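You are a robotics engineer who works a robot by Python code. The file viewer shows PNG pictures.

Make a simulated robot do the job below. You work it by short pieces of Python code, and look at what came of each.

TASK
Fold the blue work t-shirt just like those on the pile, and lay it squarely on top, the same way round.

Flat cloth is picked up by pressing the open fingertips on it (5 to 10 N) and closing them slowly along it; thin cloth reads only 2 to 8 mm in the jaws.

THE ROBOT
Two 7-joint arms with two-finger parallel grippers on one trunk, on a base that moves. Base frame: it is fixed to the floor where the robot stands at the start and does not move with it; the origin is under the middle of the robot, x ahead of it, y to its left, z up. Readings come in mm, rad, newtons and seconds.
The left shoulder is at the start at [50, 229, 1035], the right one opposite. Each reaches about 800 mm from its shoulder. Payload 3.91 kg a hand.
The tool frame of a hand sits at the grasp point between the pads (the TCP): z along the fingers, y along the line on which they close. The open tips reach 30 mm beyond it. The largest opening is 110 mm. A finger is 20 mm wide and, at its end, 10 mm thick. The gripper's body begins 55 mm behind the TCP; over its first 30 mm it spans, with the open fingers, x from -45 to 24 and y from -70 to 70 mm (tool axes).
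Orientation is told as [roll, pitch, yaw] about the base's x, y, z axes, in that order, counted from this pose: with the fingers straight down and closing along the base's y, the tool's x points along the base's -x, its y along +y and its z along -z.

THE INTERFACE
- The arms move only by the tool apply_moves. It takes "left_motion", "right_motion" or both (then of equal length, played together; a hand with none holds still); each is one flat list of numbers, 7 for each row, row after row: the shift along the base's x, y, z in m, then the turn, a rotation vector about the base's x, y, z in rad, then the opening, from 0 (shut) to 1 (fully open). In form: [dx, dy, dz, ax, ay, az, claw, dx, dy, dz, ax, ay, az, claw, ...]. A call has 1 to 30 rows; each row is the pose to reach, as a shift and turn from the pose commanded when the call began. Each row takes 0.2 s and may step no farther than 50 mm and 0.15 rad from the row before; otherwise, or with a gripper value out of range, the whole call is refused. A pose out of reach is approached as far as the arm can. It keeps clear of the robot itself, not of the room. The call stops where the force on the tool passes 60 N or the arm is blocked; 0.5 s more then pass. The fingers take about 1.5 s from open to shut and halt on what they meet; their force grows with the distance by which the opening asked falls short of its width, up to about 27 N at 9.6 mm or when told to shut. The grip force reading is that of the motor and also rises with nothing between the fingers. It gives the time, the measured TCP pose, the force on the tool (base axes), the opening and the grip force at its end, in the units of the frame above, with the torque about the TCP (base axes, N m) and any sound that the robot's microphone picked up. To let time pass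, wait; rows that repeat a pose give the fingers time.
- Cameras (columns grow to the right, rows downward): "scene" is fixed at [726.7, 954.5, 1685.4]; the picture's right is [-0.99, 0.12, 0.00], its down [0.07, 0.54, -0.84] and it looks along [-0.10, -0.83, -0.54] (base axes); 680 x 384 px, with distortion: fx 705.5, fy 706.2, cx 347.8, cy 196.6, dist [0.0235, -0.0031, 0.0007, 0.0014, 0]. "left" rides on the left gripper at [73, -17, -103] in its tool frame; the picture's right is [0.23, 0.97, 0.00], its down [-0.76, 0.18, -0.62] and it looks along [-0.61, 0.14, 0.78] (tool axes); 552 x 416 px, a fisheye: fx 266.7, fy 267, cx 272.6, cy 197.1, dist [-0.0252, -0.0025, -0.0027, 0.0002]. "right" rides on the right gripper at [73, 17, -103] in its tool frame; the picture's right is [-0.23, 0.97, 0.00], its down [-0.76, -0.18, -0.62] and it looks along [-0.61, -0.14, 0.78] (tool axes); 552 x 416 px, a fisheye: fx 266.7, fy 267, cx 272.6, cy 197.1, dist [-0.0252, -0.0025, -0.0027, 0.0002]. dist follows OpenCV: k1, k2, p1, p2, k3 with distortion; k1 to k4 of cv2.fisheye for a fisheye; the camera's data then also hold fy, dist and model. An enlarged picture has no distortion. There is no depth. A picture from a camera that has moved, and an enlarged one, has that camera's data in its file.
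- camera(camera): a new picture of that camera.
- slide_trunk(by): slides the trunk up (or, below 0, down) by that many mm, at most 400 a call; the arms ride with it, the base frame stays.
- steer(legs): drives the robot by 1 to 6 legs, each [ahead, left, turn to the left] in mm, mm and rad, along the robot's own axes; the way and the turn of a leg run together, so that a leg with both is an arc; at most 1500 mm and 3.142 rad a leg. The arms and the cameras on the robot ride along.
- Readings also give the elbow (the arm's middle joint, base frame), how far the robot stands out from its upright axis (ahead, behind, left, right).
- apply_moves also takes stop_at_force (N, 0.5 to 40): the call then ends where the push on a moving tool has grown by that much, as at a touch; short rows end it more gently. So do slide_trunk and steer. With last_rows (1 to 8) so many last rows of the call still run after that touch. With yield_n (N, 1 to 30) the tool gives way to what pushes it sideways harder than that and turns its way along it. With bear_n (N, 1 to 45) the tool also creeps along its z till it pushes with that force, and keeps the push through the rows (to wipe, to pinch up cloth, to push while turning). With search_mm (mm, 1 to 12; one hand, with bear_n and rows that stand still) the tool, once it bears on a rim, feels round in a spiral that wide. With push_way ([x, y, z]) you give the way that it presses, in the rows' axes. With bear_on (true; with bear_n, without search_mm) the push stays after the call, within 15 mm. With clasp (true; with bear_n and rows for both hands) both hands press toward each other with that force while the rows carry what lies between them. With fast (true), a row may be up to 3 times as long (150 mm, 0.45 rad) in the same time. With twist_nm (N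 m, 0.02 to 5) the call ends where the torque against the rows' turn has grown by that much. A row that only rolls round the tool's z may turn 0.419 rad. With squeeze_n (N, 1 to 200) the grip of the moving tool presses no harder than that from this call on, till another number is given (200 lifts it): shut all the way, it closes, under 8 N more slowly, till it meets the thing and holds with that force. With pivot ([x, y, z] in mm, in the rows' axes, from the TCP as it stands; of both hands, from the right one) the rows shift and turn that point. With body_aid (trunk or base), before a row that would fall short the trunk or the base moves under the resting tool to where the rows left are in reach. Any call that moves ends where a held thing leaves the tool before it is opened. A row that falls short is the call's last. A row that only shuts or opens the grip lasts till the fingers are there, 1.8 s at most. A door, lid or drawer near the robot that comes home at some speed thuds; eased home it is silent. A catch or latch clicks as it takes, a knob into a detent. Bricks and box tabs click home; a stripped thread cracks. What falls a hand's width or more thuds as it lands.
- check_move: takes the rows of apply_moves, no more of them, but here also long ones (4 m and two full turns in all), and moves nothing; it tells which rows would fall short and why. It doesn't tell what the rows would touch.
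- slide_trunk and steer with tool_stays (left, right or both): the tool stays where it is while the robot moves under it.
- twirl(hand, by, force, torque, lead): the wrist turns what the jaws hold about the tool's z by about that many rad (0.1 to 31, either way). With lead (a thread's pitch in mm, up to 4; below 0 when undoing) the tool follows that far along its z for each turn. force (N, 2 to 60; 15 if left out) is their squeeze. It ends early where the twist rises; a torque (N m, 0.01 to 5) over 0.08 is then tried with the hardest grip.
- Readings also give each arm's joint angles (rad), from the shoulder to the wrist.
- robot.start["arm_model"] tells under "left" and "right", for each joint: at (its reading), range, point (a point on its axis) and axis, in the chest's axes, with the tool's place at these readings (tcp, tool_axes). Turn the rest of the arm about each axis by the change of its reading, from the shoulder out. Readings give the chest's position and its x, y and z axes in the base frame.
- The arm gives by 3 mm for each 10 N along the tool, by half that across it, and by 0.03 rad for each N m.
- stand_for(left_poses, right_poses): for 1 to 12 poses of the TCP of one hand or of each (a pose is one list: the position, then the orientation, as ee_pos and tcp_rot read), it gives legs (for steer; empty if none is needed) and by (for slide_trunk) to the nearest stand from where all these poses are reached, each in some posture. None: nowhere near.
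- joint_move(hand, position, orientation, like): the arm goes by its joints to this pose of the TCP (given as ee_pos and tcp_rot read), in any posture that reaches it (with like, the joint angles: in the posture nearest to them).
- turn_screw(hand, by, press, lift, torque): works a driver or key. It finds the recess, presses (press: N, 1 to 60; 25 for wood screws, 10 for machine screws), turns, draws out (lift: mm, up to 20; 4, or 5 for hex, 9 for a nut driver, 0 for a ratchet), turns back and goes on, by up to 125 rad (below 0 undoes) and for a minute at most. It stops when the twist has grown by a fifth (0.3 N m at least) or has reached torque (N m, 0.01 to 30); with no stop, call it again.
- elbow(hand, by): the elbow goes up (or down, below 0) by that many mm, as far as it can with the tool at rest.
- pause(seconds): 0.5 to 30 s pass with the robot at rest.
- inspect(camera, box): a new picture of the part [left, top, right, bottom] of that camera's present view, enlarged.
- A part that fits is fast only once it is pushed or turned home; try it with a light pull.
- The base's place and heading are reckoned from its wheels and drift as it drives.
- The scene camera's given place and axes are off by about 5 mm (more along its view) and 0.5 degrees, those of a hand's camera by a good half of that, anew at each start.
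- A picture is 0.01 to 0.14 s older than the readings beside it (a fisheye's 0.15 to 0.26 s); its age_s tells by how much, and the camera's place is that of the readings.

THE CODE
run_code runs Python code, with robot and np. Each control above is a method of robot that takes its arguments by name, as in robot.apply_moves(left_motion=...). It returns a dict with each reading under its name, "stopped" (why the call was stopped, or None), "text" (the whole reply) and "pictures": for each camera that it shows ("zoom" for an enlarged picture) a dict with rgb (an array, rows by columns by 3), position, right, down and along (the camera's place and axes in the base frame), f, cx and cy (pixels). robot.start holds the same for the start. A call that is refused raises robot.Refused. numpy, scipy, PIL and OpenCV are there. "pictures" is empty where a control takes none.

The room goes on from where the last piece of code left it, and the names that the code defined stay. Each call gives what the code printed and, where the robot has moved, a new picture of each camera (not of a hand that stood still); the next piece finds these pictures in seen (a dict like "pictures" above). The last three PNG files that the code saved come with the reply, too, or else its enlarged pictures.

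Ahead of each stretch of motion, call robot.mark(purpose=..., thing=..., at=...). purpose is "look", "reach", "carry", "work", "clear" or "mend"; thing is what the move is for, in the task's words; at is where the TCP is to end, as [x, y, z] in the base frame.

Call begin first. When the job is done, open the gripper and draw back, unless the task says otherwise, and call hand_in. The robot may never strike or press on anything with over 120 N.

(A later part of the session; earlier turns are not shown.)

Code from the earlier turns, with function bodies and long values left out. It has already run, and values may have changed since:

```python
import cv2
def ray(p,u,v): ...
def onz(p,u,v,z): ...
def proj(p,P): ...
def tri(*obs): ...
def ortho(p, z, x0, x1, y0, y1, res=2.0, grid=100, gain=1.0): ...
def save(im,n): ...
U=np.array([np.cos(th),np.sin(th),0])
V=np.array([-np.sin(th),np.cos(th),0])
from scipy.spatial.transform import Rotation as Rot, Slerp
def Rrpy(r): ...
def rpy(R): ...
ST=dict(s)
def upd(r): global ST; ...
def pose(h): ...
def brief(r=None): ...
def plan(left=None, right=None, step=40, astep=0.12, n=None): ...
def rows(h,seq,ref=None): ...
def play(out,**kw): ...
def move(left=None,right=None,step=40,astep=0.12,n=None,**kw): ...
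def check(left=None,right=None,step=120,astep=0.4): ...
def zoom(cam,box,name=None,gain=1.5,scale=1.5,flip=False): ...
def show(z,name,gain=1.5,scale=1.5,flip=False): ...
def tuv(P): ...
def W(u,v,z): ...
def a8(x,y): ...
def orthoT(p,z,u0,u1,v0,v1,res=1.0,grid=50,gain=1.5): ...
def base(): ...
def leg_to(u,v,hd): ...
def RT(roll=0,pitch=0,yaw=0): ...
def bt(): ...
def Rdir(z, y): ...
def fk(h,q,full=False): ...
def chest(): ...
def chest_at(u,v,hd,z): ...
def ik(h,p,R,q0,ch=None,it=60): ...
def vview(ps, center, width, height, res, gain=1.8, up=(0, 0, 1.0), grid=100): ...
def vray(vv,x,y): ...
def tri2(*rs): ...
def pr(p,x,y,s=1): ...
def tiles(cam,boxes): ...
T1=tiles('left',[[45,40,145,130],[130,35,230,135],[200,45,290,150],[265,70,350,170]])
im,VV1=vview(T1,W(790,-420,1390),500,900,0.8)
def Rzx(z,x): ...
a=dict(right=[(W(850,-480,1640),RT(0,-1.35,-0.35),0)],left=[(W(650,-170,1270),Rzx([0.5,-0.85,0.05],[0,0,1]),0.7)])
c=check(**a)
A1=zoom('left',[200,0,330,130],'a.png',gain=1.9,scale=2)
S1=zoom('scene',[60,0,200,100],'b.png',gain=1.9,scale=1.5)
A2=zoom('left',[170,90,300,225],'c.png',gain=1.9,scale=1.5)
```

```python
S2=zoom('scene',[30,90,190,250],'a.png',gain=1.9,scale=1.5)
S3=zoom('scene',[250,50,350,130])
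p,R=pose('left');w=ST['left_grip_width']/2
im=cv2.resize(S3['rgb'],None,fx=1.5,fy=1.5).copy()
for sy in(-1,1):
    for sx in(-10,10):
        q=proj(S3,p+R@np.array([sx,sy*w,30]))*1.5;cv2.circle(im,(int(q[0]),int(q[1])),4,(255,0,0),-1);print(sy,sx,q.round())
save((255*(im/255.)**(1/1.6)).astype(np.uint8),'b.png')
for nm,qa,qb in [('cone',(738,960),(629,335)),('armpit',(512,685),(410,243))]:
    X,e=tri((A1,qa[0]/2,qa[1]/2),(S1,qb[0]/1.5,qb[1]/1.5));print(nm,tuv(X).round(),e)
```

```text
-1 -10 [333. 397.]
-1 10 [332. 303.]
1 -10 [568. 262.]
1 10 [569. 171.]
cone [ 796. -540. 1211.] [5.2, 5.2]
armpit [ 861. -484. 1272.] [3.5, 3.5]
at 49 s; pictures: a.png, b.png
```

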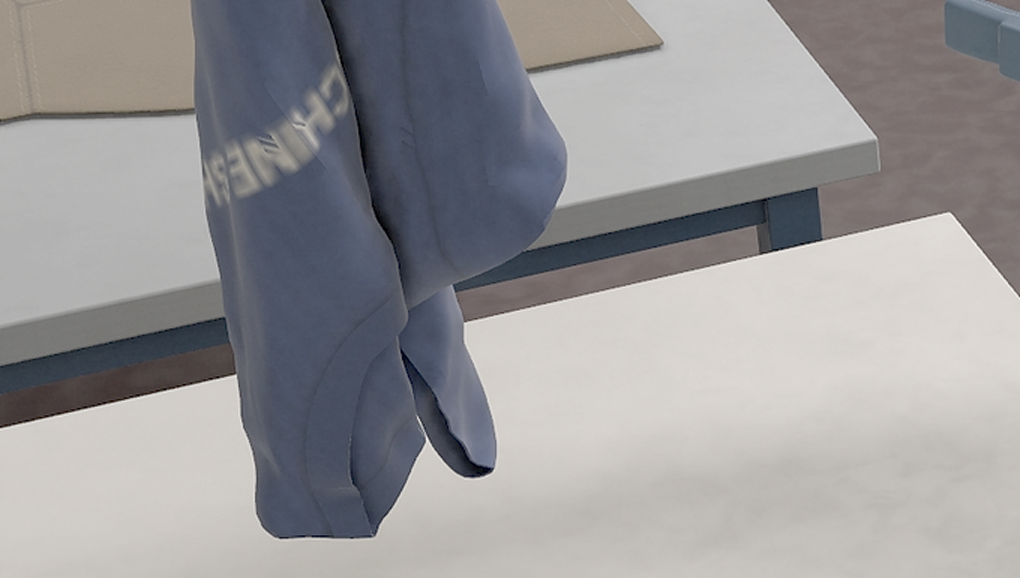

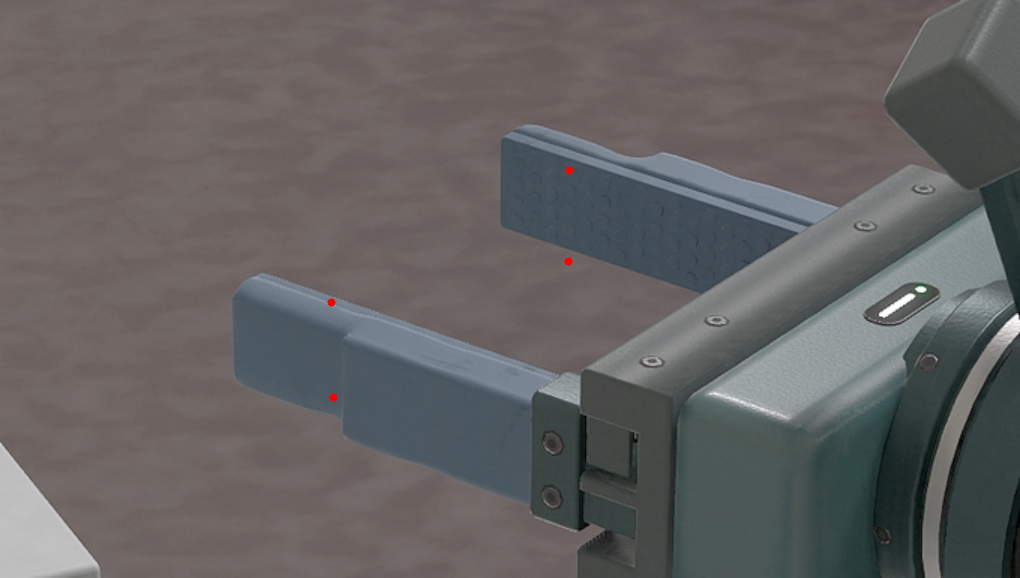

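```python
SC=Rot.identity()
def calib_scene(p,Pw,uv):
    global SC
    d1=ray(p,*uv);d2=Pw-np.array(p['position']);d2/=np.linalg.norm(d2)
    ax=np.cross(d1,d2);SC=Rot.from_rotvec(ax);print('scene corr deg',np.degrees(np.linalg.norm(ax)))
def sc(p):
    q=dict(p)
    for k in('right','down','along'): q[k]=SC.apply(np.array(p[k]))
    return q
calib_scene(S3,p+R@np.array([0,w,30]),(501/1.5,183/1.5))
for nm,qa,qb in [('cone',(738,960),(629,335)),('armpit',(512,685),(410,243))]:
    X,e=tri((A1,qa[0]/2,qa[1]/2),(sc(S1),qb[0]/1.5,qb[1]/1.5));print(nm,tuv(X).round(),e)
for nm,qa,qb in [('farsleeve',(430,787),(493,470)),('collar',(180,738),(374,536)),('cuff',(555,478),(545,235))]:
    X,e=tri((A2,qa[0]/1.5,qa[1]/1.5),(sc(S2),qb[0]/1.5,qb[1]/1.5));print(nm,tuv(X).round(),e)
a=dict(right=[(W(800,-610,1650),RT(0,-1.3,-1.2),0)],left=[(W(665,-290,1225),Rzx([0.5,-0.85,0.15],[0,0,1]),0.55)])
c=check(**a)
```

```text
scene corr deg 0.8315579587089905
cone [ 785. -508. 1216.] [1.2, 1.2]
armpit [ 848. -460. 1273.] [0.3, 0.3]
farsleeve [ 860. -504.  903.] [0.4, 0.4]
collar [ 930. -422.  937.] [0.5, 0.5]
cuff [ 820. -473. 1073.] [18.6, 18.6]
every row is in reach
at 49 s; pictures: scene
```

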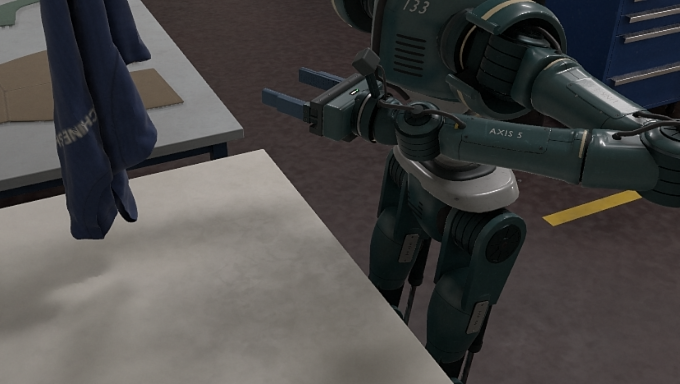

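```python
robot.mark(purpose='reach',thing='the other hem corner of the t-shirt',at=list(W(770,-600,1230)))
move(**a,step=25,astep=0.085);upd(robot.pause(seconds=1.5));bt()
```

```text
t 55.7 stop None base uv [ 280. -332.] hd -0.005 chest z 1275.3 out [560.0, 300.0, 540.0, 300.0]
  left [ 665.3 -290.  1226. ] [-3.14  1.42 -1.04] F [0.3 0.9 0. ] w 59.4 gf 0.0 elbow [ 452.  136. 1115.]
  right [ 800.  -609.4 1649.8] [-0.  -1.3 -1.2] F [-0.4  0.9 -1.5] w 5.0 gf 3.9 elbow [ 515. -546. 1524.]
at 56 s; pictures: scene, right, left
```

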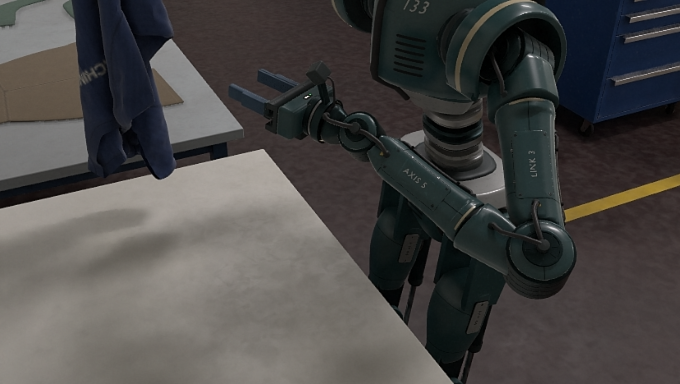

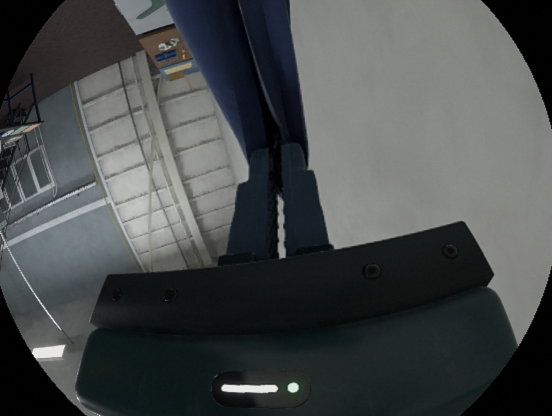

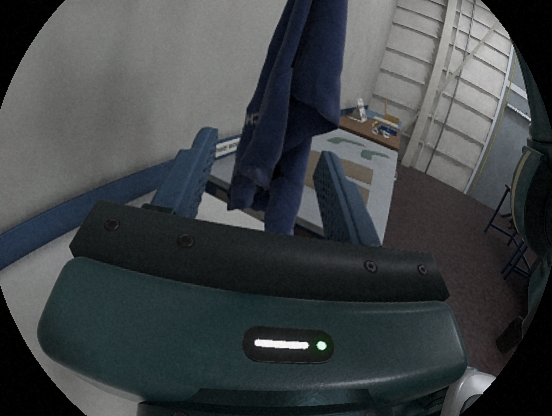

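```python
A1=zoom('left',[190,10,340,160],'a.png',gain=2.1,scale=2)
S1=zoom('scene',[110,0,270,110],'b.png',gain=2.1,scale=1.5)
```

```text
at 59 s; pictures: a.png, b.png
```

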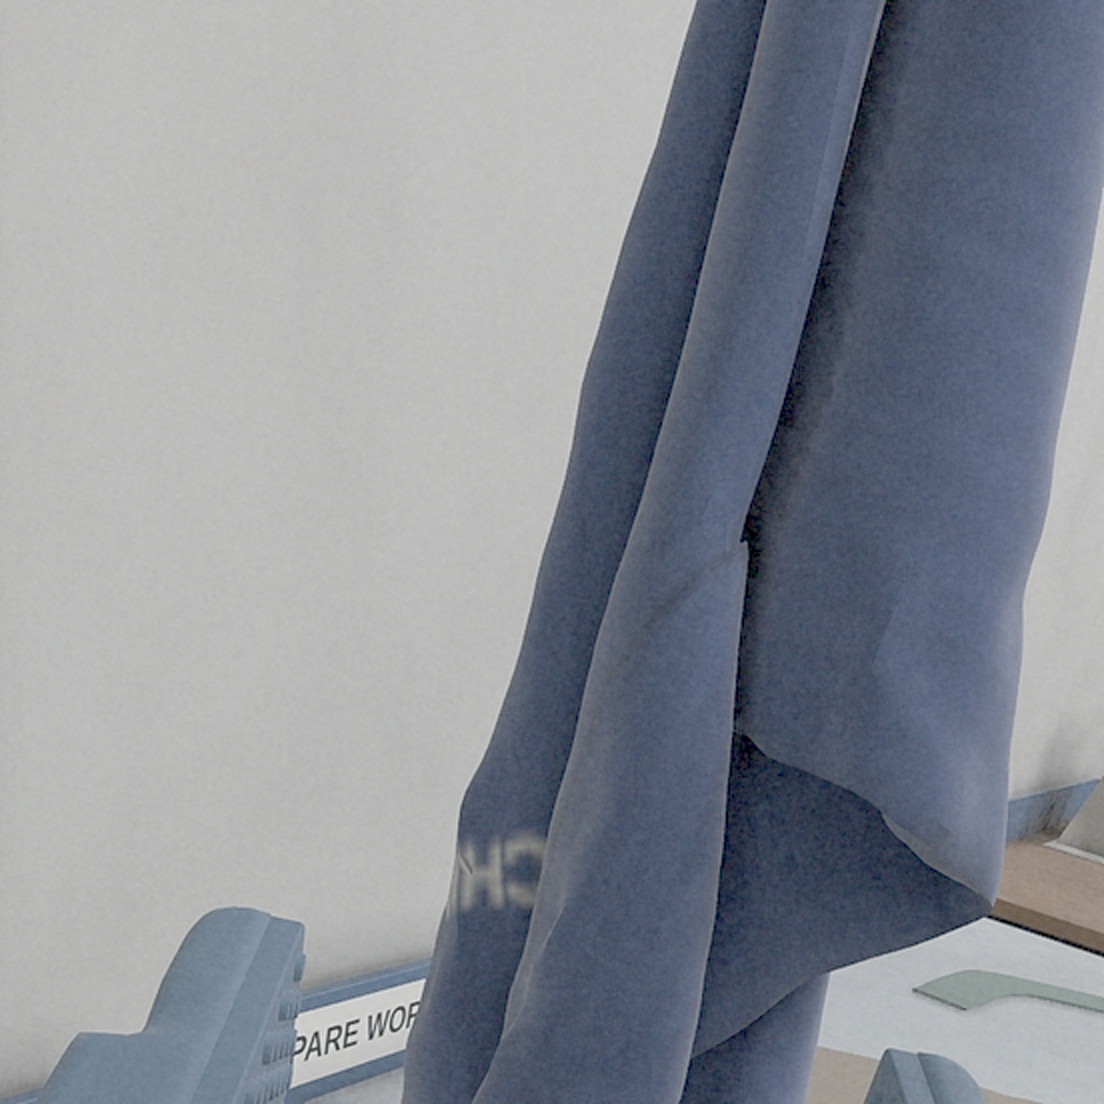

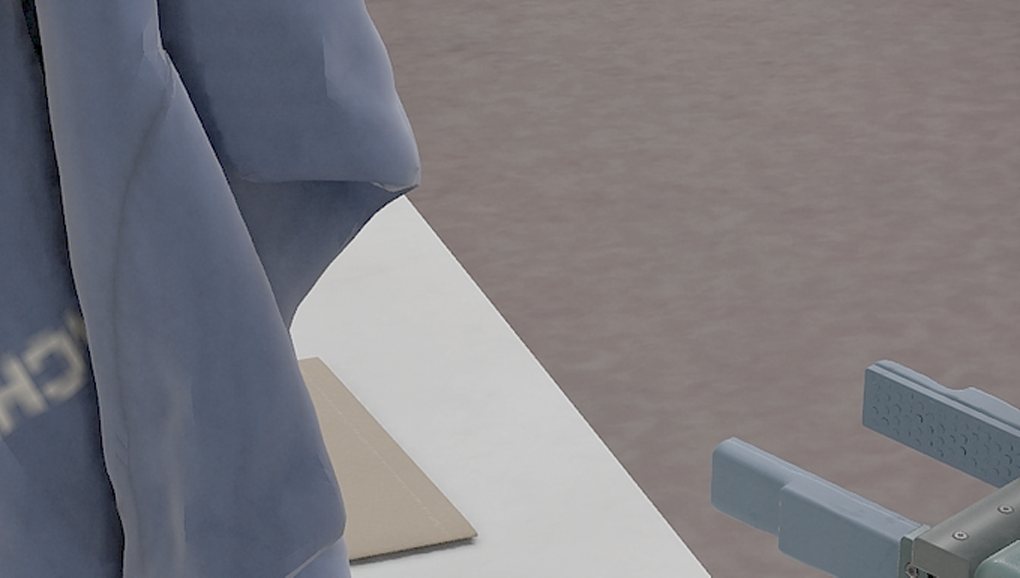

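```python
A3=zoom('left',[275,85,325,135],'a.png',gain=2.8,scale=2)
S4=zoom('scene',[125,0,195,50],'b.png',gain=2.8,scale=1.5)
for nm,qa,qb in [('cone',(995,908),(418,185)),('kink',(881,811),(368,182)),('armpit',(745,540),(165,52))]:
    X,e=tri((A1,qa[0]/2,qa[1]/2),(sc(S1),qb[0]/1.5,qb[1]/1.5));print(nm,tuv(X).round(),e)
for qa in [(820,785),(770,760),(742,733)]:
    best=min([(tri((A1,qa[0]/2,qa[1]/2),(sc(S1),x/1.5,180/1.5)),x) for x in range(200,400,4)],key=lambda t:t[0][1][0]);print(qa,best[1],tuv(best[0][0]).round(),best[0][1])
print(tuv(A1['position']))
```

```text
cone [ 712. -648. 1200.] [0.1, 0.1]
kink [ 741. -594. 1224.] [0.2, 0.2]
armpit [ 801. -596. 1279.] [0.7, 0.7]
(820, 785) 292 [ 765. -607. 1224.] [0.0, 0.0]
(770, 760) 236 [ 783. -610. 1226.] [0.1, 0.1]
(742, 733) 240 [ 785. -589. 1233.] [0.1, 0.1]
[ 624.3676112  -184.45296443 1283.7       ]
at 59 s; pictures: a.png, b.png
```

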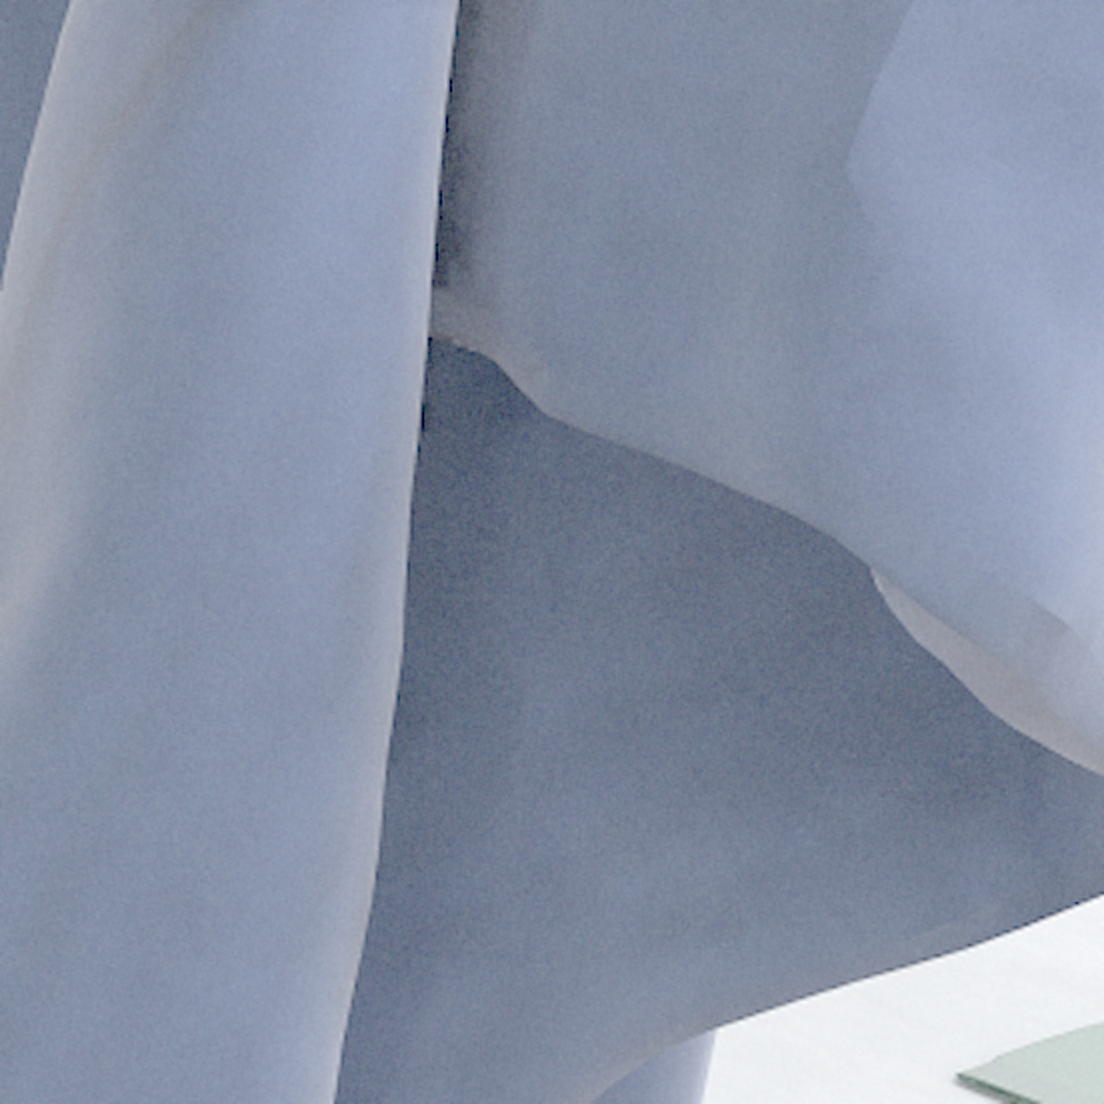

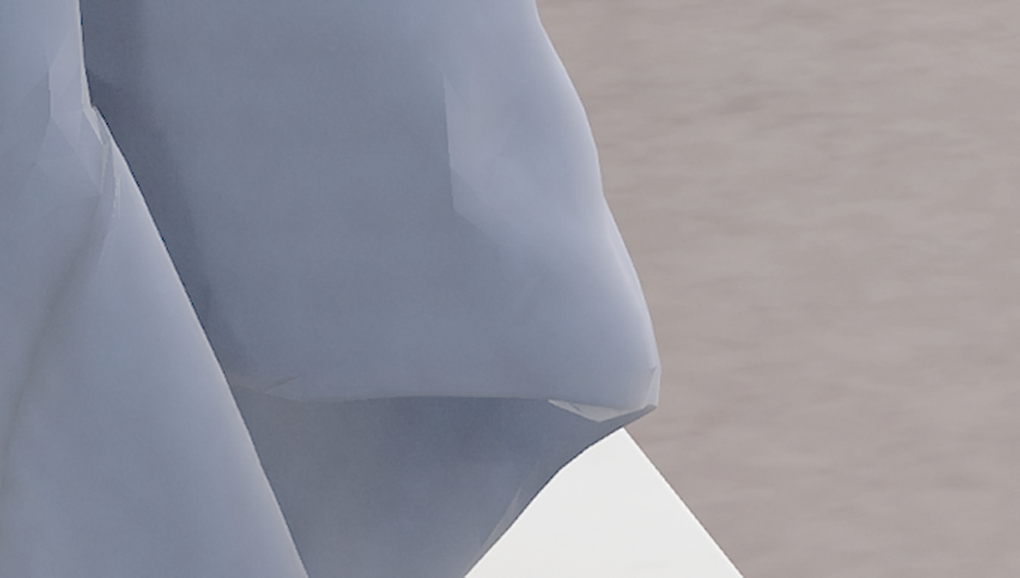

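```python
dz=np.array([0.66,-0.22,0.72]);RA=Rdir(dz,[-0.25,-1,0]);print(tuv(RA[:,0]).round(2),tuv(RA[:,1]).round(2),tuv(RA[:,2]).round(2))
Bp=W(770,-545,1226)
pre=Bp-RA[:,2]*120
a=dict(right=[(W(785,-545,1640),RT(0,-1.3,-1.2),0)],left=[(pre,RA,0.42)])
c=check(**a)
c=check(right=a['right']*2,left=a['left']+[(Bp,RA,0.42)])
print(tuv(pre),tuv(pre-190*RA[:,2]))
```

```text
[-0.7   0.17  0.69] [-0.28 -0.96 -0.04] [ 0.66 -0.22  0.72]
every row is in reach
every row is in reach
[ 690.89486927 -518.63162309 1139.70349375] [ 565.64507895 -476.88169298 1003.06735885]
at 59 s; pictures: scene
```

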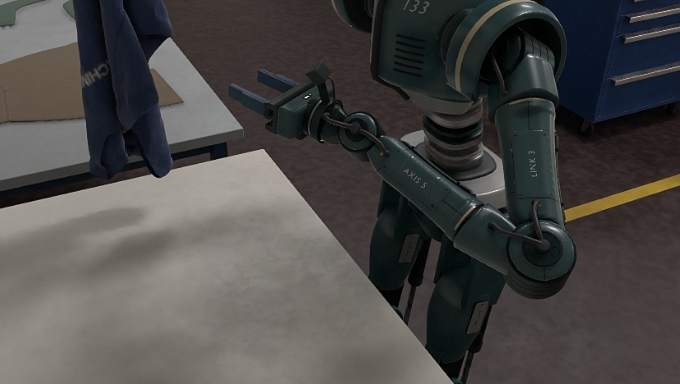

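```python
robot.mark(purpose='reach',thing='the other hem corner of the t-shirt',at=list(Bp))
move(**a,step=25,astep=0.09);upd(robot.pause(seconds=1.5));bt()
A4=zoom('left',[180,0,380,200],'a.png',gain=2.4,scale=2)
S5=zoom('scene',[100,0,260,110],'b.png',gain=2.2,scale=1.5)
```

```text
t 64.5 stop None base uv [ 280. -332.] hd -0.005 chest z 1275.0 out [540.0, 300.0, 300.0, 300.0]
  left [ 690.9 -519.1 1138.8] [-3.09  0.77 -0.24] F [0.4 0.8 0. ] w 46.2 gf 0.0 elbow [ 489. -188. 1021.]
  right [ 785.3 -545.4 1639.6] [-0.  -1.3 -1.2] F [-0.4  0.6 -1.6] w 5.0 gf 4.1 elbow [ 510. -513. 1523.]
at 66 s; pictures: scene, right, left, a.png, b.png
```

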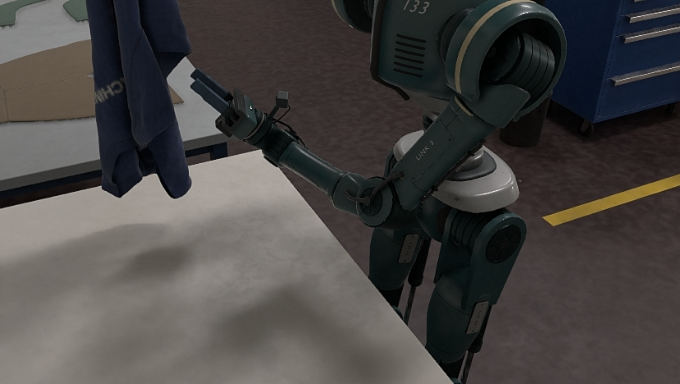

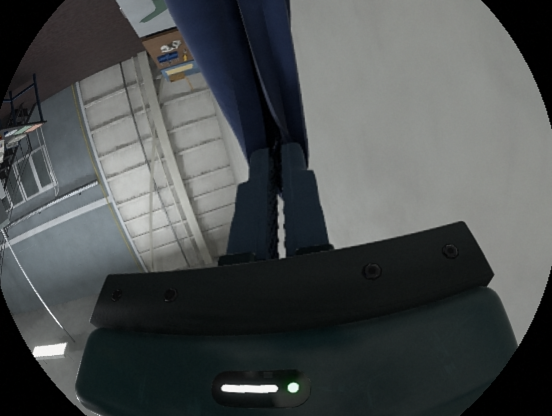

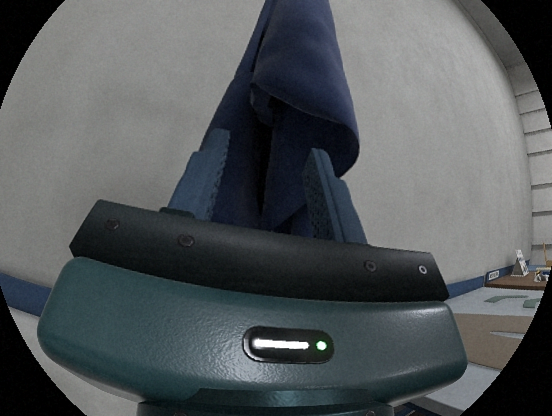

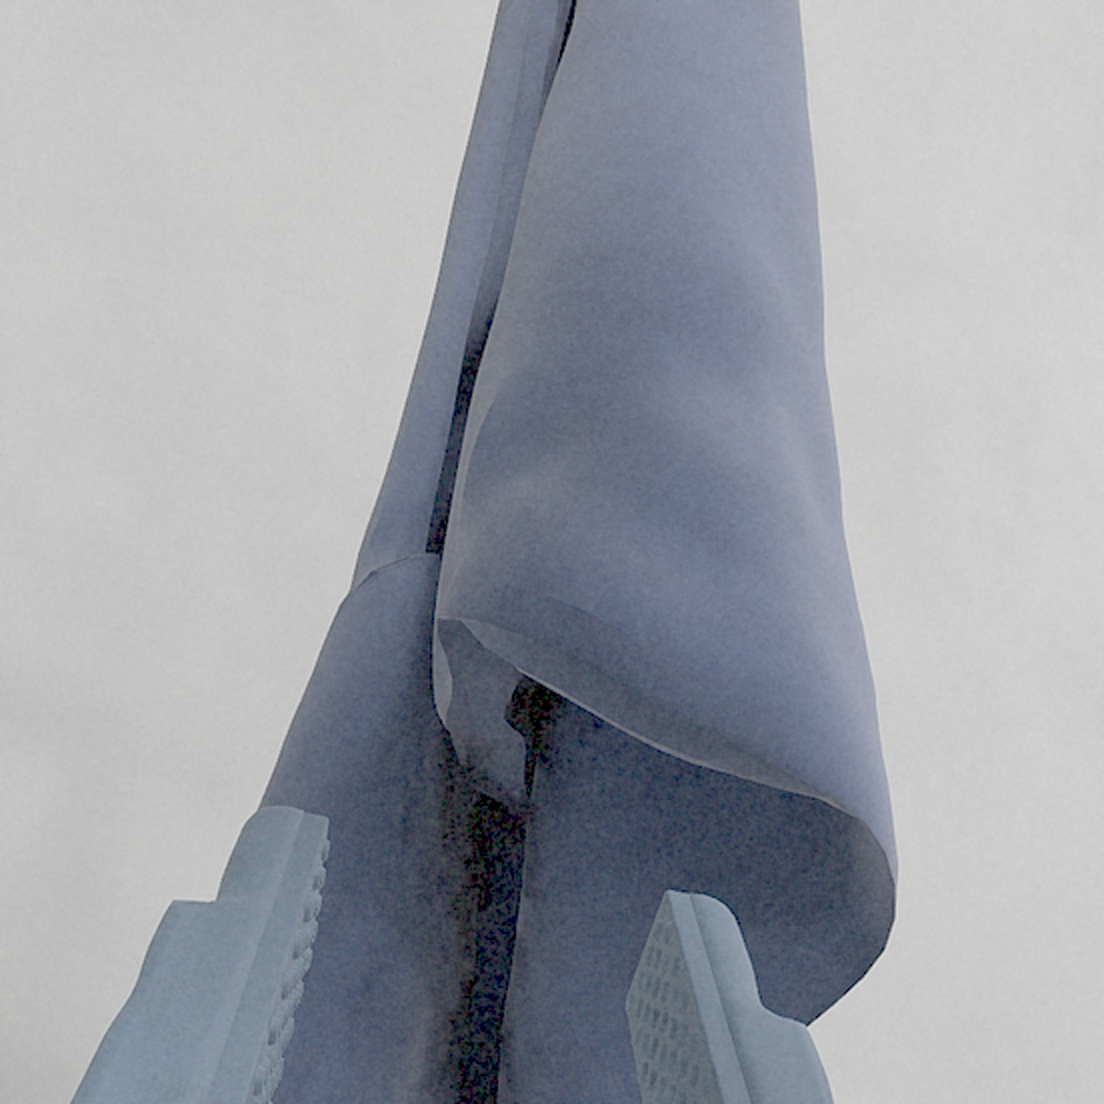

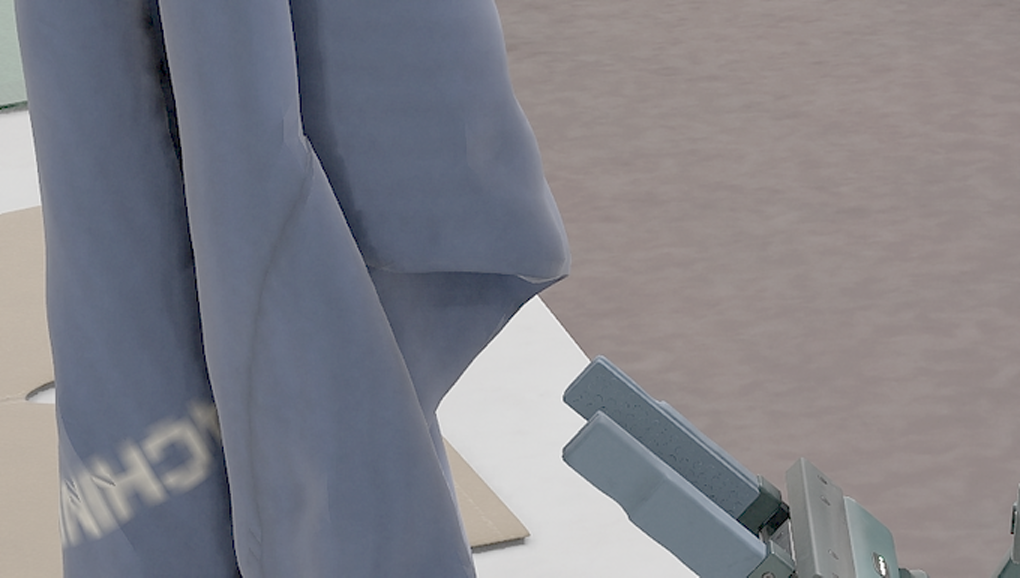

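```python
def zavg(cam,box,n=4):
    zs=[zoom(cam,box) for i in range(n)];z=dict(zs[-1]);z['rgb']=np.mean([q['rgb'] for q in zs],0);return z
def showf(z,name,lo=0,hi=70,scale=2,blur=1.0):
    im=cv2.GaussianBlur(z['rgb'].astype(np.float32),(0,0),blur);im=(255*np.clip((im-lo)/(hi-lo),0,1)**0.6).astype(np.uint8)
    save(cv2.resize(im,None,fx=scale,fy=scale,interpolation=cv2.INTER_CUBIC),name)
A5=zavg('left',[235,65,305,135],3);showf(A5,'a.png',hi=60,blur=1.5)
print(ST['clock'])
for nm,qa,qb in [('armpit',(428,552),(305,136)),('kink',(437,660),(520,277)),('e',(450,740),(368,268)),('cone',(700,765),(566,276))]:
    X,e=tri((A4,qa[0]/2,qa[1]/2),(sc(S5),qb[0]/1.5,qb[1]/1.5));print(nm,tuv(X).round(),e)
for qa in [(440,620),(436,690),(450,740),(470,785),(525,805)]:
    o,d=pr(A4,*qa,2);print(qa,[tuv(o+d*t).round().tolist() for t in (150,175,200,225,250,275)])
for qb in [(368,268),(420,273),(470,272),(520,277)]:
    o,d=pr(sc(S5),*qb,1.5);print(qb,[tuv(o+d*(v-669)/tuv(d)[1]).round().tolist() for v in (-520,-540,-560)])
```

```text
64.5
armpit [ 789. -531. 1267.] [1.4, 1.4]
kink [ 730. -518. 1210.] [3.6, 3.6]
e [ 774. -536. 1217.] [0.8, 0.8]
cone [ 706. -553. 1194.] [3.3, 3.3]
(440, 620) [[700.0, -507.0, 1194.0], [721.0, -513.0, 1207.0], [741.0, -520.0, 1220.0], [762.0, -526.0, 1233.0], [782.0, -533.0, 1246.0], [802.0, -539.0, 1259.0]]
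(436, 690) [[704.0, -509.0, 1187.0], [725.0, -515.0, 1199.0], [746.0, -522.0, 1210.0], [767.0, -529.0, 1222.0], [788.0, -536.0, 1234.0], [809.0, -543.0, 1245.0]]
(450, 740) [[706.0, -512.0, 1182.0], [727.0, -519.0, 1193.0], [748.0, -527.0, 1203.0], [770.0, -534.0, 1214.0], [791.0, -542.0, 1225.0], [812.0, -549.0, 1236.0]]
(470, 785) [[706.0, -516.0, 1177.0], [728.0, -524.0, 1187.0], [749.0, -532.0, 1197.0], [771.0, -540.0, 1207.0], [792.0, -548.0, 1217.0], [814.0, -556.0, 1227.0]]
(525, 805) [[704.0, -523.0, 1176.0], [725.0, -533.0, 1185.0], [746.0, -542.0, 1195.0], [767.0, -551.0, 1205.0], [789.0, -560.0, 1214.0], [810.0, -570.0, 1224.0]]
(368, 268) [[777.0, -520.0, 1225.0], [773.0, -540.0, 1217.0], [770.0, -560.0, 1209.0]]
(420, 273) [[760.0, -520.0, 1220.0], [756.0, -540.0, 1212.0], [753.0, -560.0, 1204.0]]
(470, 272) [[744.0, -520.0, 1218.0], [740.0, -540.0, 1210.0], [735.0, -560.0, 1202.0]]
(520, 277) [[728.0, -520.0, 1213.0], [723.0, -540.0, 1205.0], [719.0, -560.0, 1197.0]]
at 66 s; pictures: a.png
```

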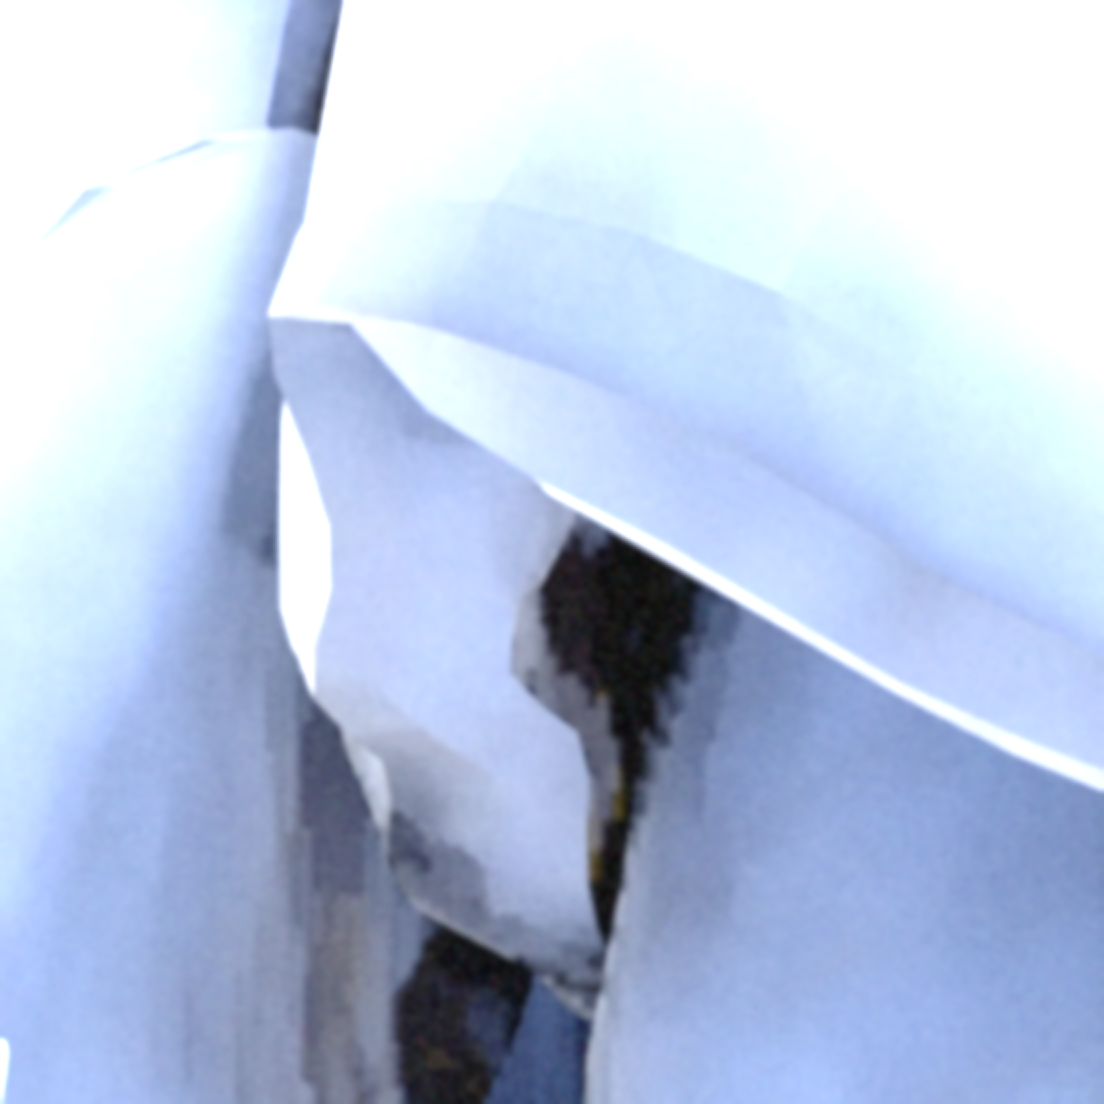

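```python
Gp=W(760,-532,1217)
robot.mark(purpose='reach',thing='the side seam by the second hem corner',at=list(Gp))
move(left=[(Gp,RA,0.32)],step=18);bt()
A4=zoom('left',[180,40,380,240],'a.png',gain=2.4,scale=1.5)
S5=zoom('scene',[100,0,260,110],'b.png',gain=2.2,scale=1.5)
```

```text
t 67.5 stop None base uv [ 280. -332.] hd -0.005 chest z 1275.0 out [540.0, 300.0, 300.0, 300.0]
  left [ 760.4 -532.4 1217.7] [-3.09  0.77 -0.24] F [ 0.4  1.  -0.3] w 35.3 gf 0.0 elbow [ 530. -210. 1061.]
  right [ 785.4 -545.4 1639.5] [-0.  -1.3 -1.2] F [-0.3  0.5 -1.5] w 5.0 gf 3.8 elbow [ 510. -513. 1523.]
at 69 s; pictures: scene, left, a.png, b.png
```

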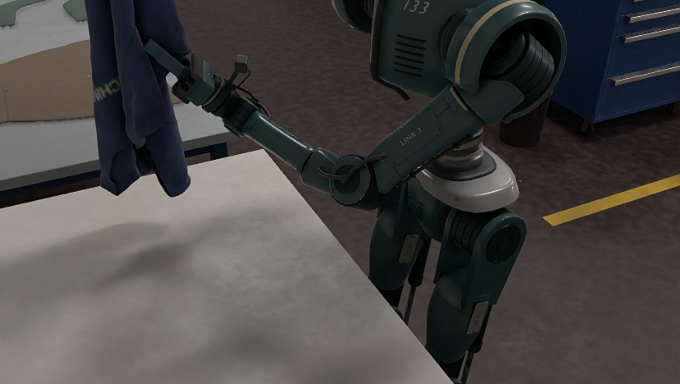

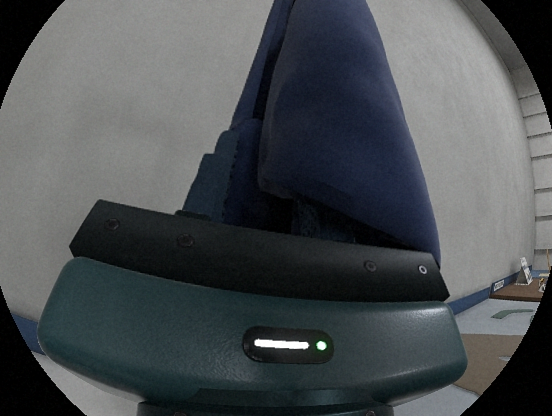

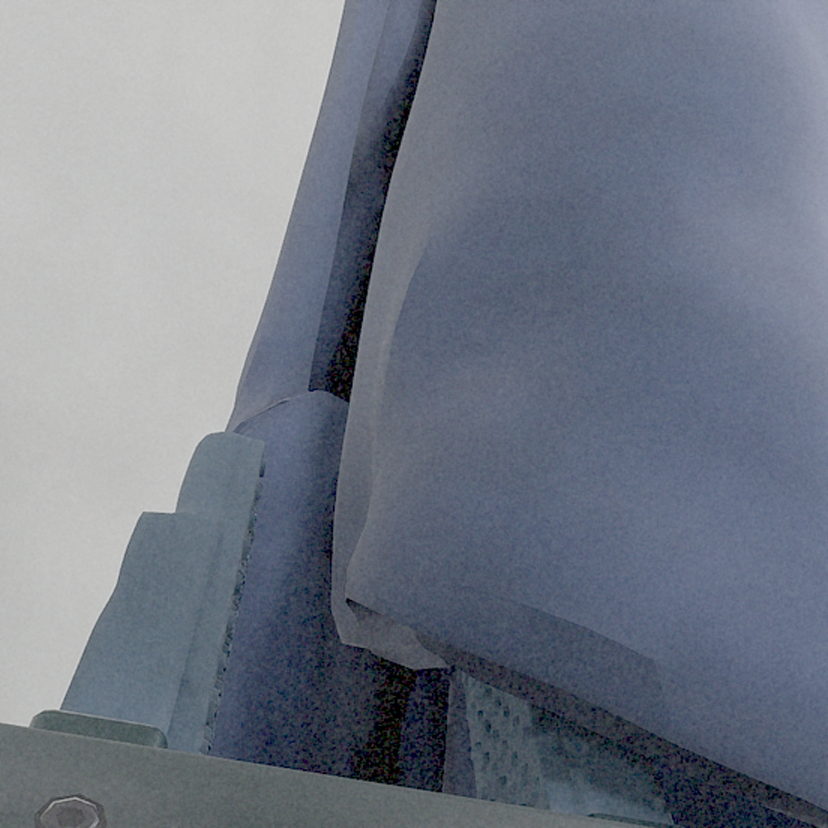

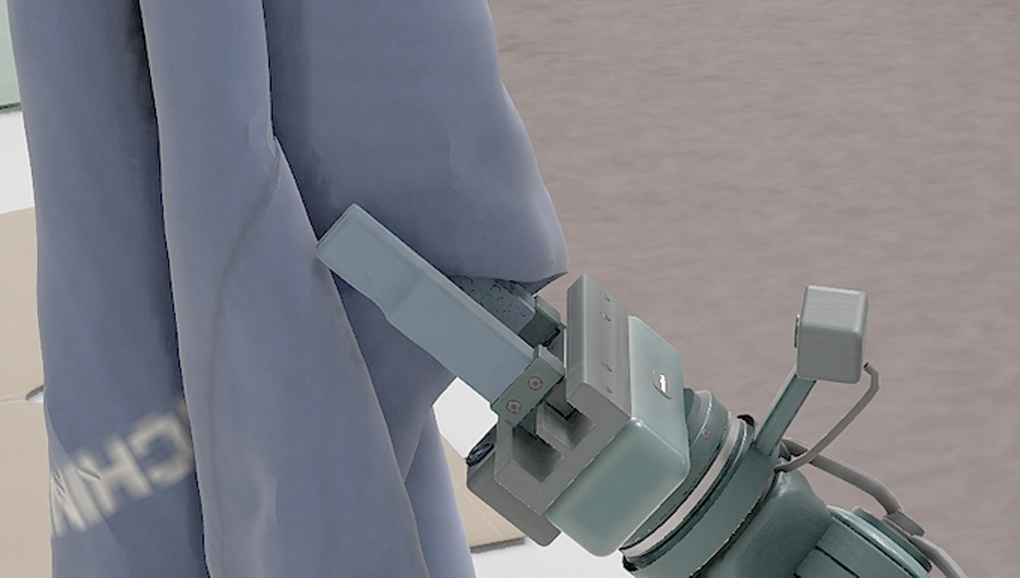

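```python
move(left=[(Gp-RA[:,2]*2,RA,0.0)],n=1);bt()
RB=Rzx([0.75,-0.5,0.42],[-0.3,0.2,0.9])
a=dict(left=[(W(700,-480,1230),RA,0),(W(700,-370,1370),RB,0)],right=[(W(790,-555,1630),RT(0,-1.3,-1.1),0),(W(800,-600,1610),RT(0,-1.25,-0.6),0)])
c=check(**a)
```

```text
t 70.5 stop None base uv [ 280. -332.] hd -0.005 chest z 1275.0 out [540.0, 300.0, 300.0, 300.0]
  left [ 758.1 -530.8 1215.5] [-3.09  0.77 -0.25] F [ 0.4  1.  -0.1] w 3.1 gf 3.2 elbow [ 527. -207. 1058.]
  right [ 785.3 -545.4 1639.6] [-0.  -1.3 -1.2] F [-0.4  0.7 -1.5] w 5.0 gf 3.8 elbow [ 510. -513. 1523.]
every row is in reach
at 71 s; pictures: scene, left
```

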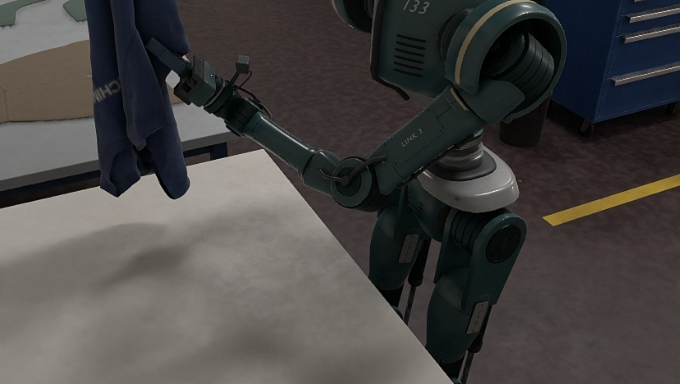

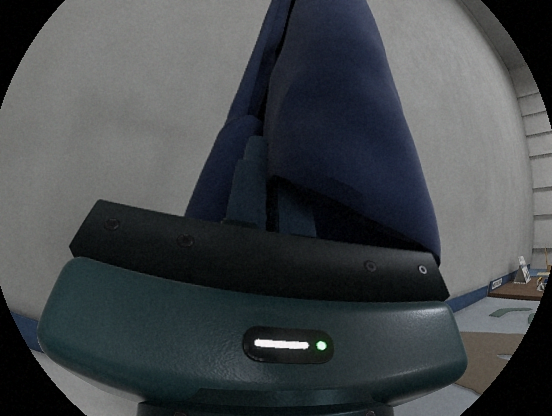

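```python
def swing(Ra,Rb,n,sign=0):
    za,zb=Ra[:,2],Rb[:,2];ax=np.cross(za,zb);ang=np.arctan2(np.linalg.norm(ax),za@zb);ax=ax/max(np.linalg.norm(ax),1e-9)
    Rm=Rot.from_rotvec(ax*ang).as_matrix()@Ra;D=Rm.T@Rb;tw=np.arctan2(D[1,0],D[0,0])
    if sign>0 and tw<0: tw+=2*np.pi
    if sign<0 and tw>0: tw-=2*np.pi
    return [Rot.from_rotvec(ax*ang*f).as_matrix()@Ra@Rot.from_euler('z',tw*f).as_matrix() for f in np.arange(1,n+1)/n],tw
def tip(h,d=22): p,R=pose(h);return p+R[:,2]*d
def sm(n): f=np.arange(1,n+1)/n;return 0.5*f+0.5*(0.5-0.5*np.cos(np.pi*f))
def checkseq(out):
    r=robot.check_move(**{h+'_motion':rows(h,q if len(q)<=30 else q[len(q)%2^1::2]) for h,q in out.items()});print(r['text']);return 'every row' in r['text']
def maxstep(out):
    for h,q in out.items():
        q=[(*pose(h),0)]+list(q)
        print(h,len(q)-1,'max step',round(max(np.linalg.norm(a[0]-b[0]) for a,b in zip(q,q[1:])),1),round(max(Rot.from_matrix(a[1]@b[1].T).magnitude() for a,b in zip(q,q[1:])),3))
n=28
RRf=Rzx([0.8,0.3,-0.4],[0,0,1]);RLf=Rzx([0.65,-0.7,0.2],[0,0.5,1])
Rr,tw=swing(pose('right')[1],RRf,n,+1);Rl,tw2=swing(pose('left')[1],RLf,n);print(tw,tw2)
A0=tip('right');G0=tip('left');print(np.linalg.norm(A0-G0),tuv(A0),tuv(G0))
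A1_=W(830,-590,1590)
d0=tuv(G0-A0);seqL=[];seqR=[]
for i,f in enumerate(sm(n)):
    A=A0+(A1_-A0)*f
    el=np.radians(78)*f;rad=390-20*np.sin(np.pi*f)
    d=np.array([0,np.sin(el),-np.cos(el)])*rad+(d0-np.array([0,0,-390]))*(1-f)+np.array([-110,0,0])*np.sin(np.pi*f**0.6)
    d*=min(1,397/np.linalg.norm(d))
    G=A+W(*d)
    seqR.append((A-22*Rr[i][:,2],Rr[i],0));seqL.append((G-22*Rl[i][:,2],Rl[i],0))
out={'left':seqL,'right':seqR};maxstep(out);checkseq(out)
```

```text
2.481591102767016 -0.6200983437774303
404.08881758548665 [ 793.04116451 -565.14708883 1633.75744576] [ 772.61393511 -535.76795672 1231.25605769]
left 28 max step 32.7 0.034
right 28 max step 3.2 0.103
every row is in reach
at 73 s; pictures: scene
```

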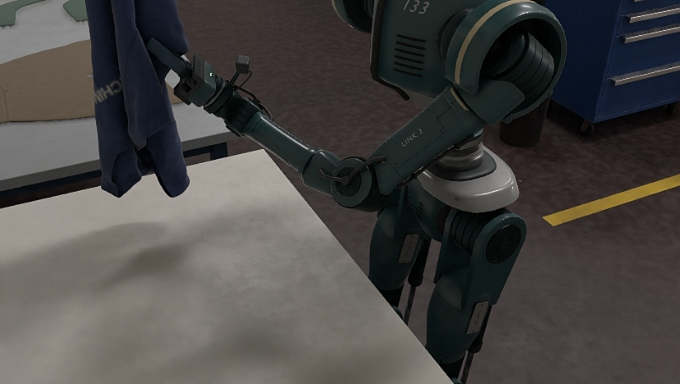

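```python
robot.mark(purpose='work',thing='spread the t-shirt between both hands',at=list(seqL[-1][0]))
play(out);upd(robot.pause(seconds=1.5));bt()
S5=zoom('scene',[0,0,360,260],'b.png',gain=1.9,scale=1.5)
```

```text
t 80.3 stop None base uv [ 280. -332.] hd -0.005 chest z 1276.4 out [570.0, 300.0, 540.0, 490.0]
  left [ 816.  -192.8 1504.2] [ 2.17  1.2  -1.82] F [ 0.3  0.8 -1.3] w 3.4 gf 3.2 elbow [ 498.  148. 1356.]
  right [ 811.  -597.2 1599.5] [-0.01  1.13 -2.79] F [ 0.2  0.9 -0.5] w 3.4 gf 26.8 elbow [ 484. -764. 1452.]
at 81 s; pictures: scene, right, left, b.png
```

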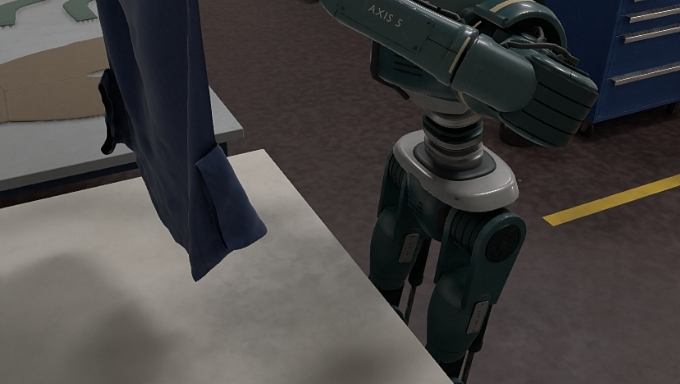

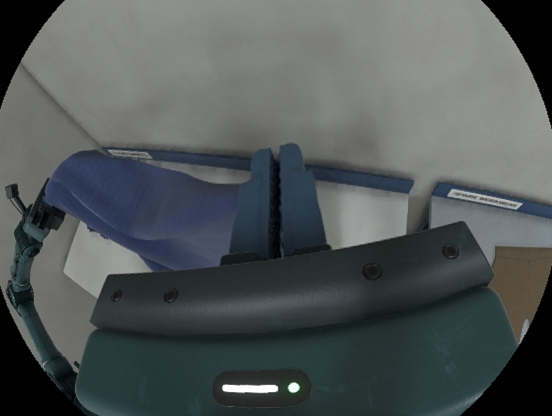

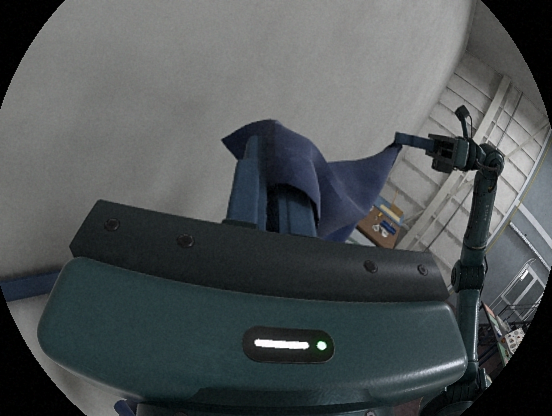

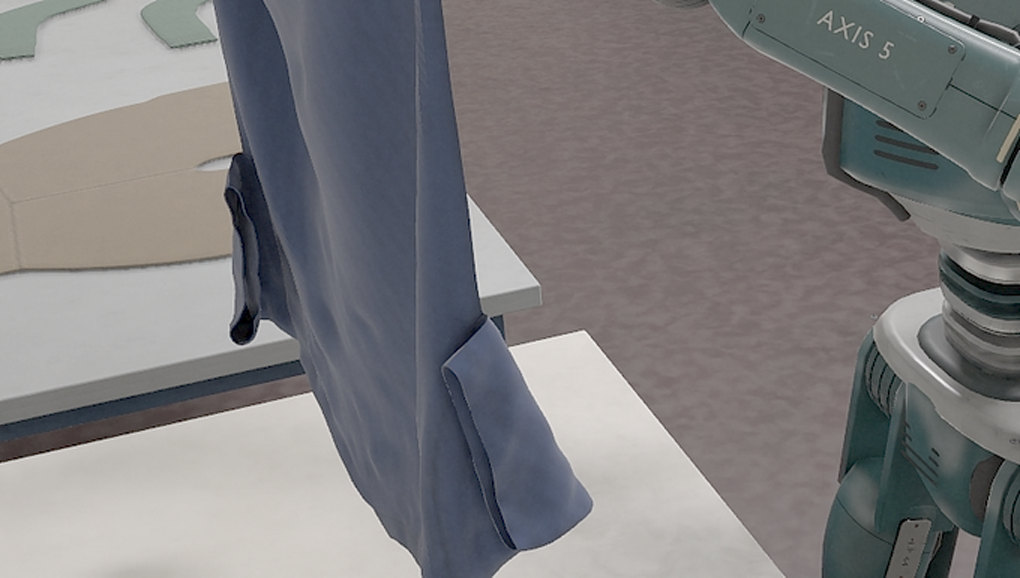

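```python
B1=zoom('left',[205,100,425,260],'a.png',gain=1.9,scale=2)
B2=zoom('right',[30,120,310,290],'b.png',gain=1.7,scale=2)
B3=zoom('left',[350,115,430,195],'c.png',gain=1.9,scale=1.5)
```

```text
at 86 s; pictures: a.png, b.png, c.png
```

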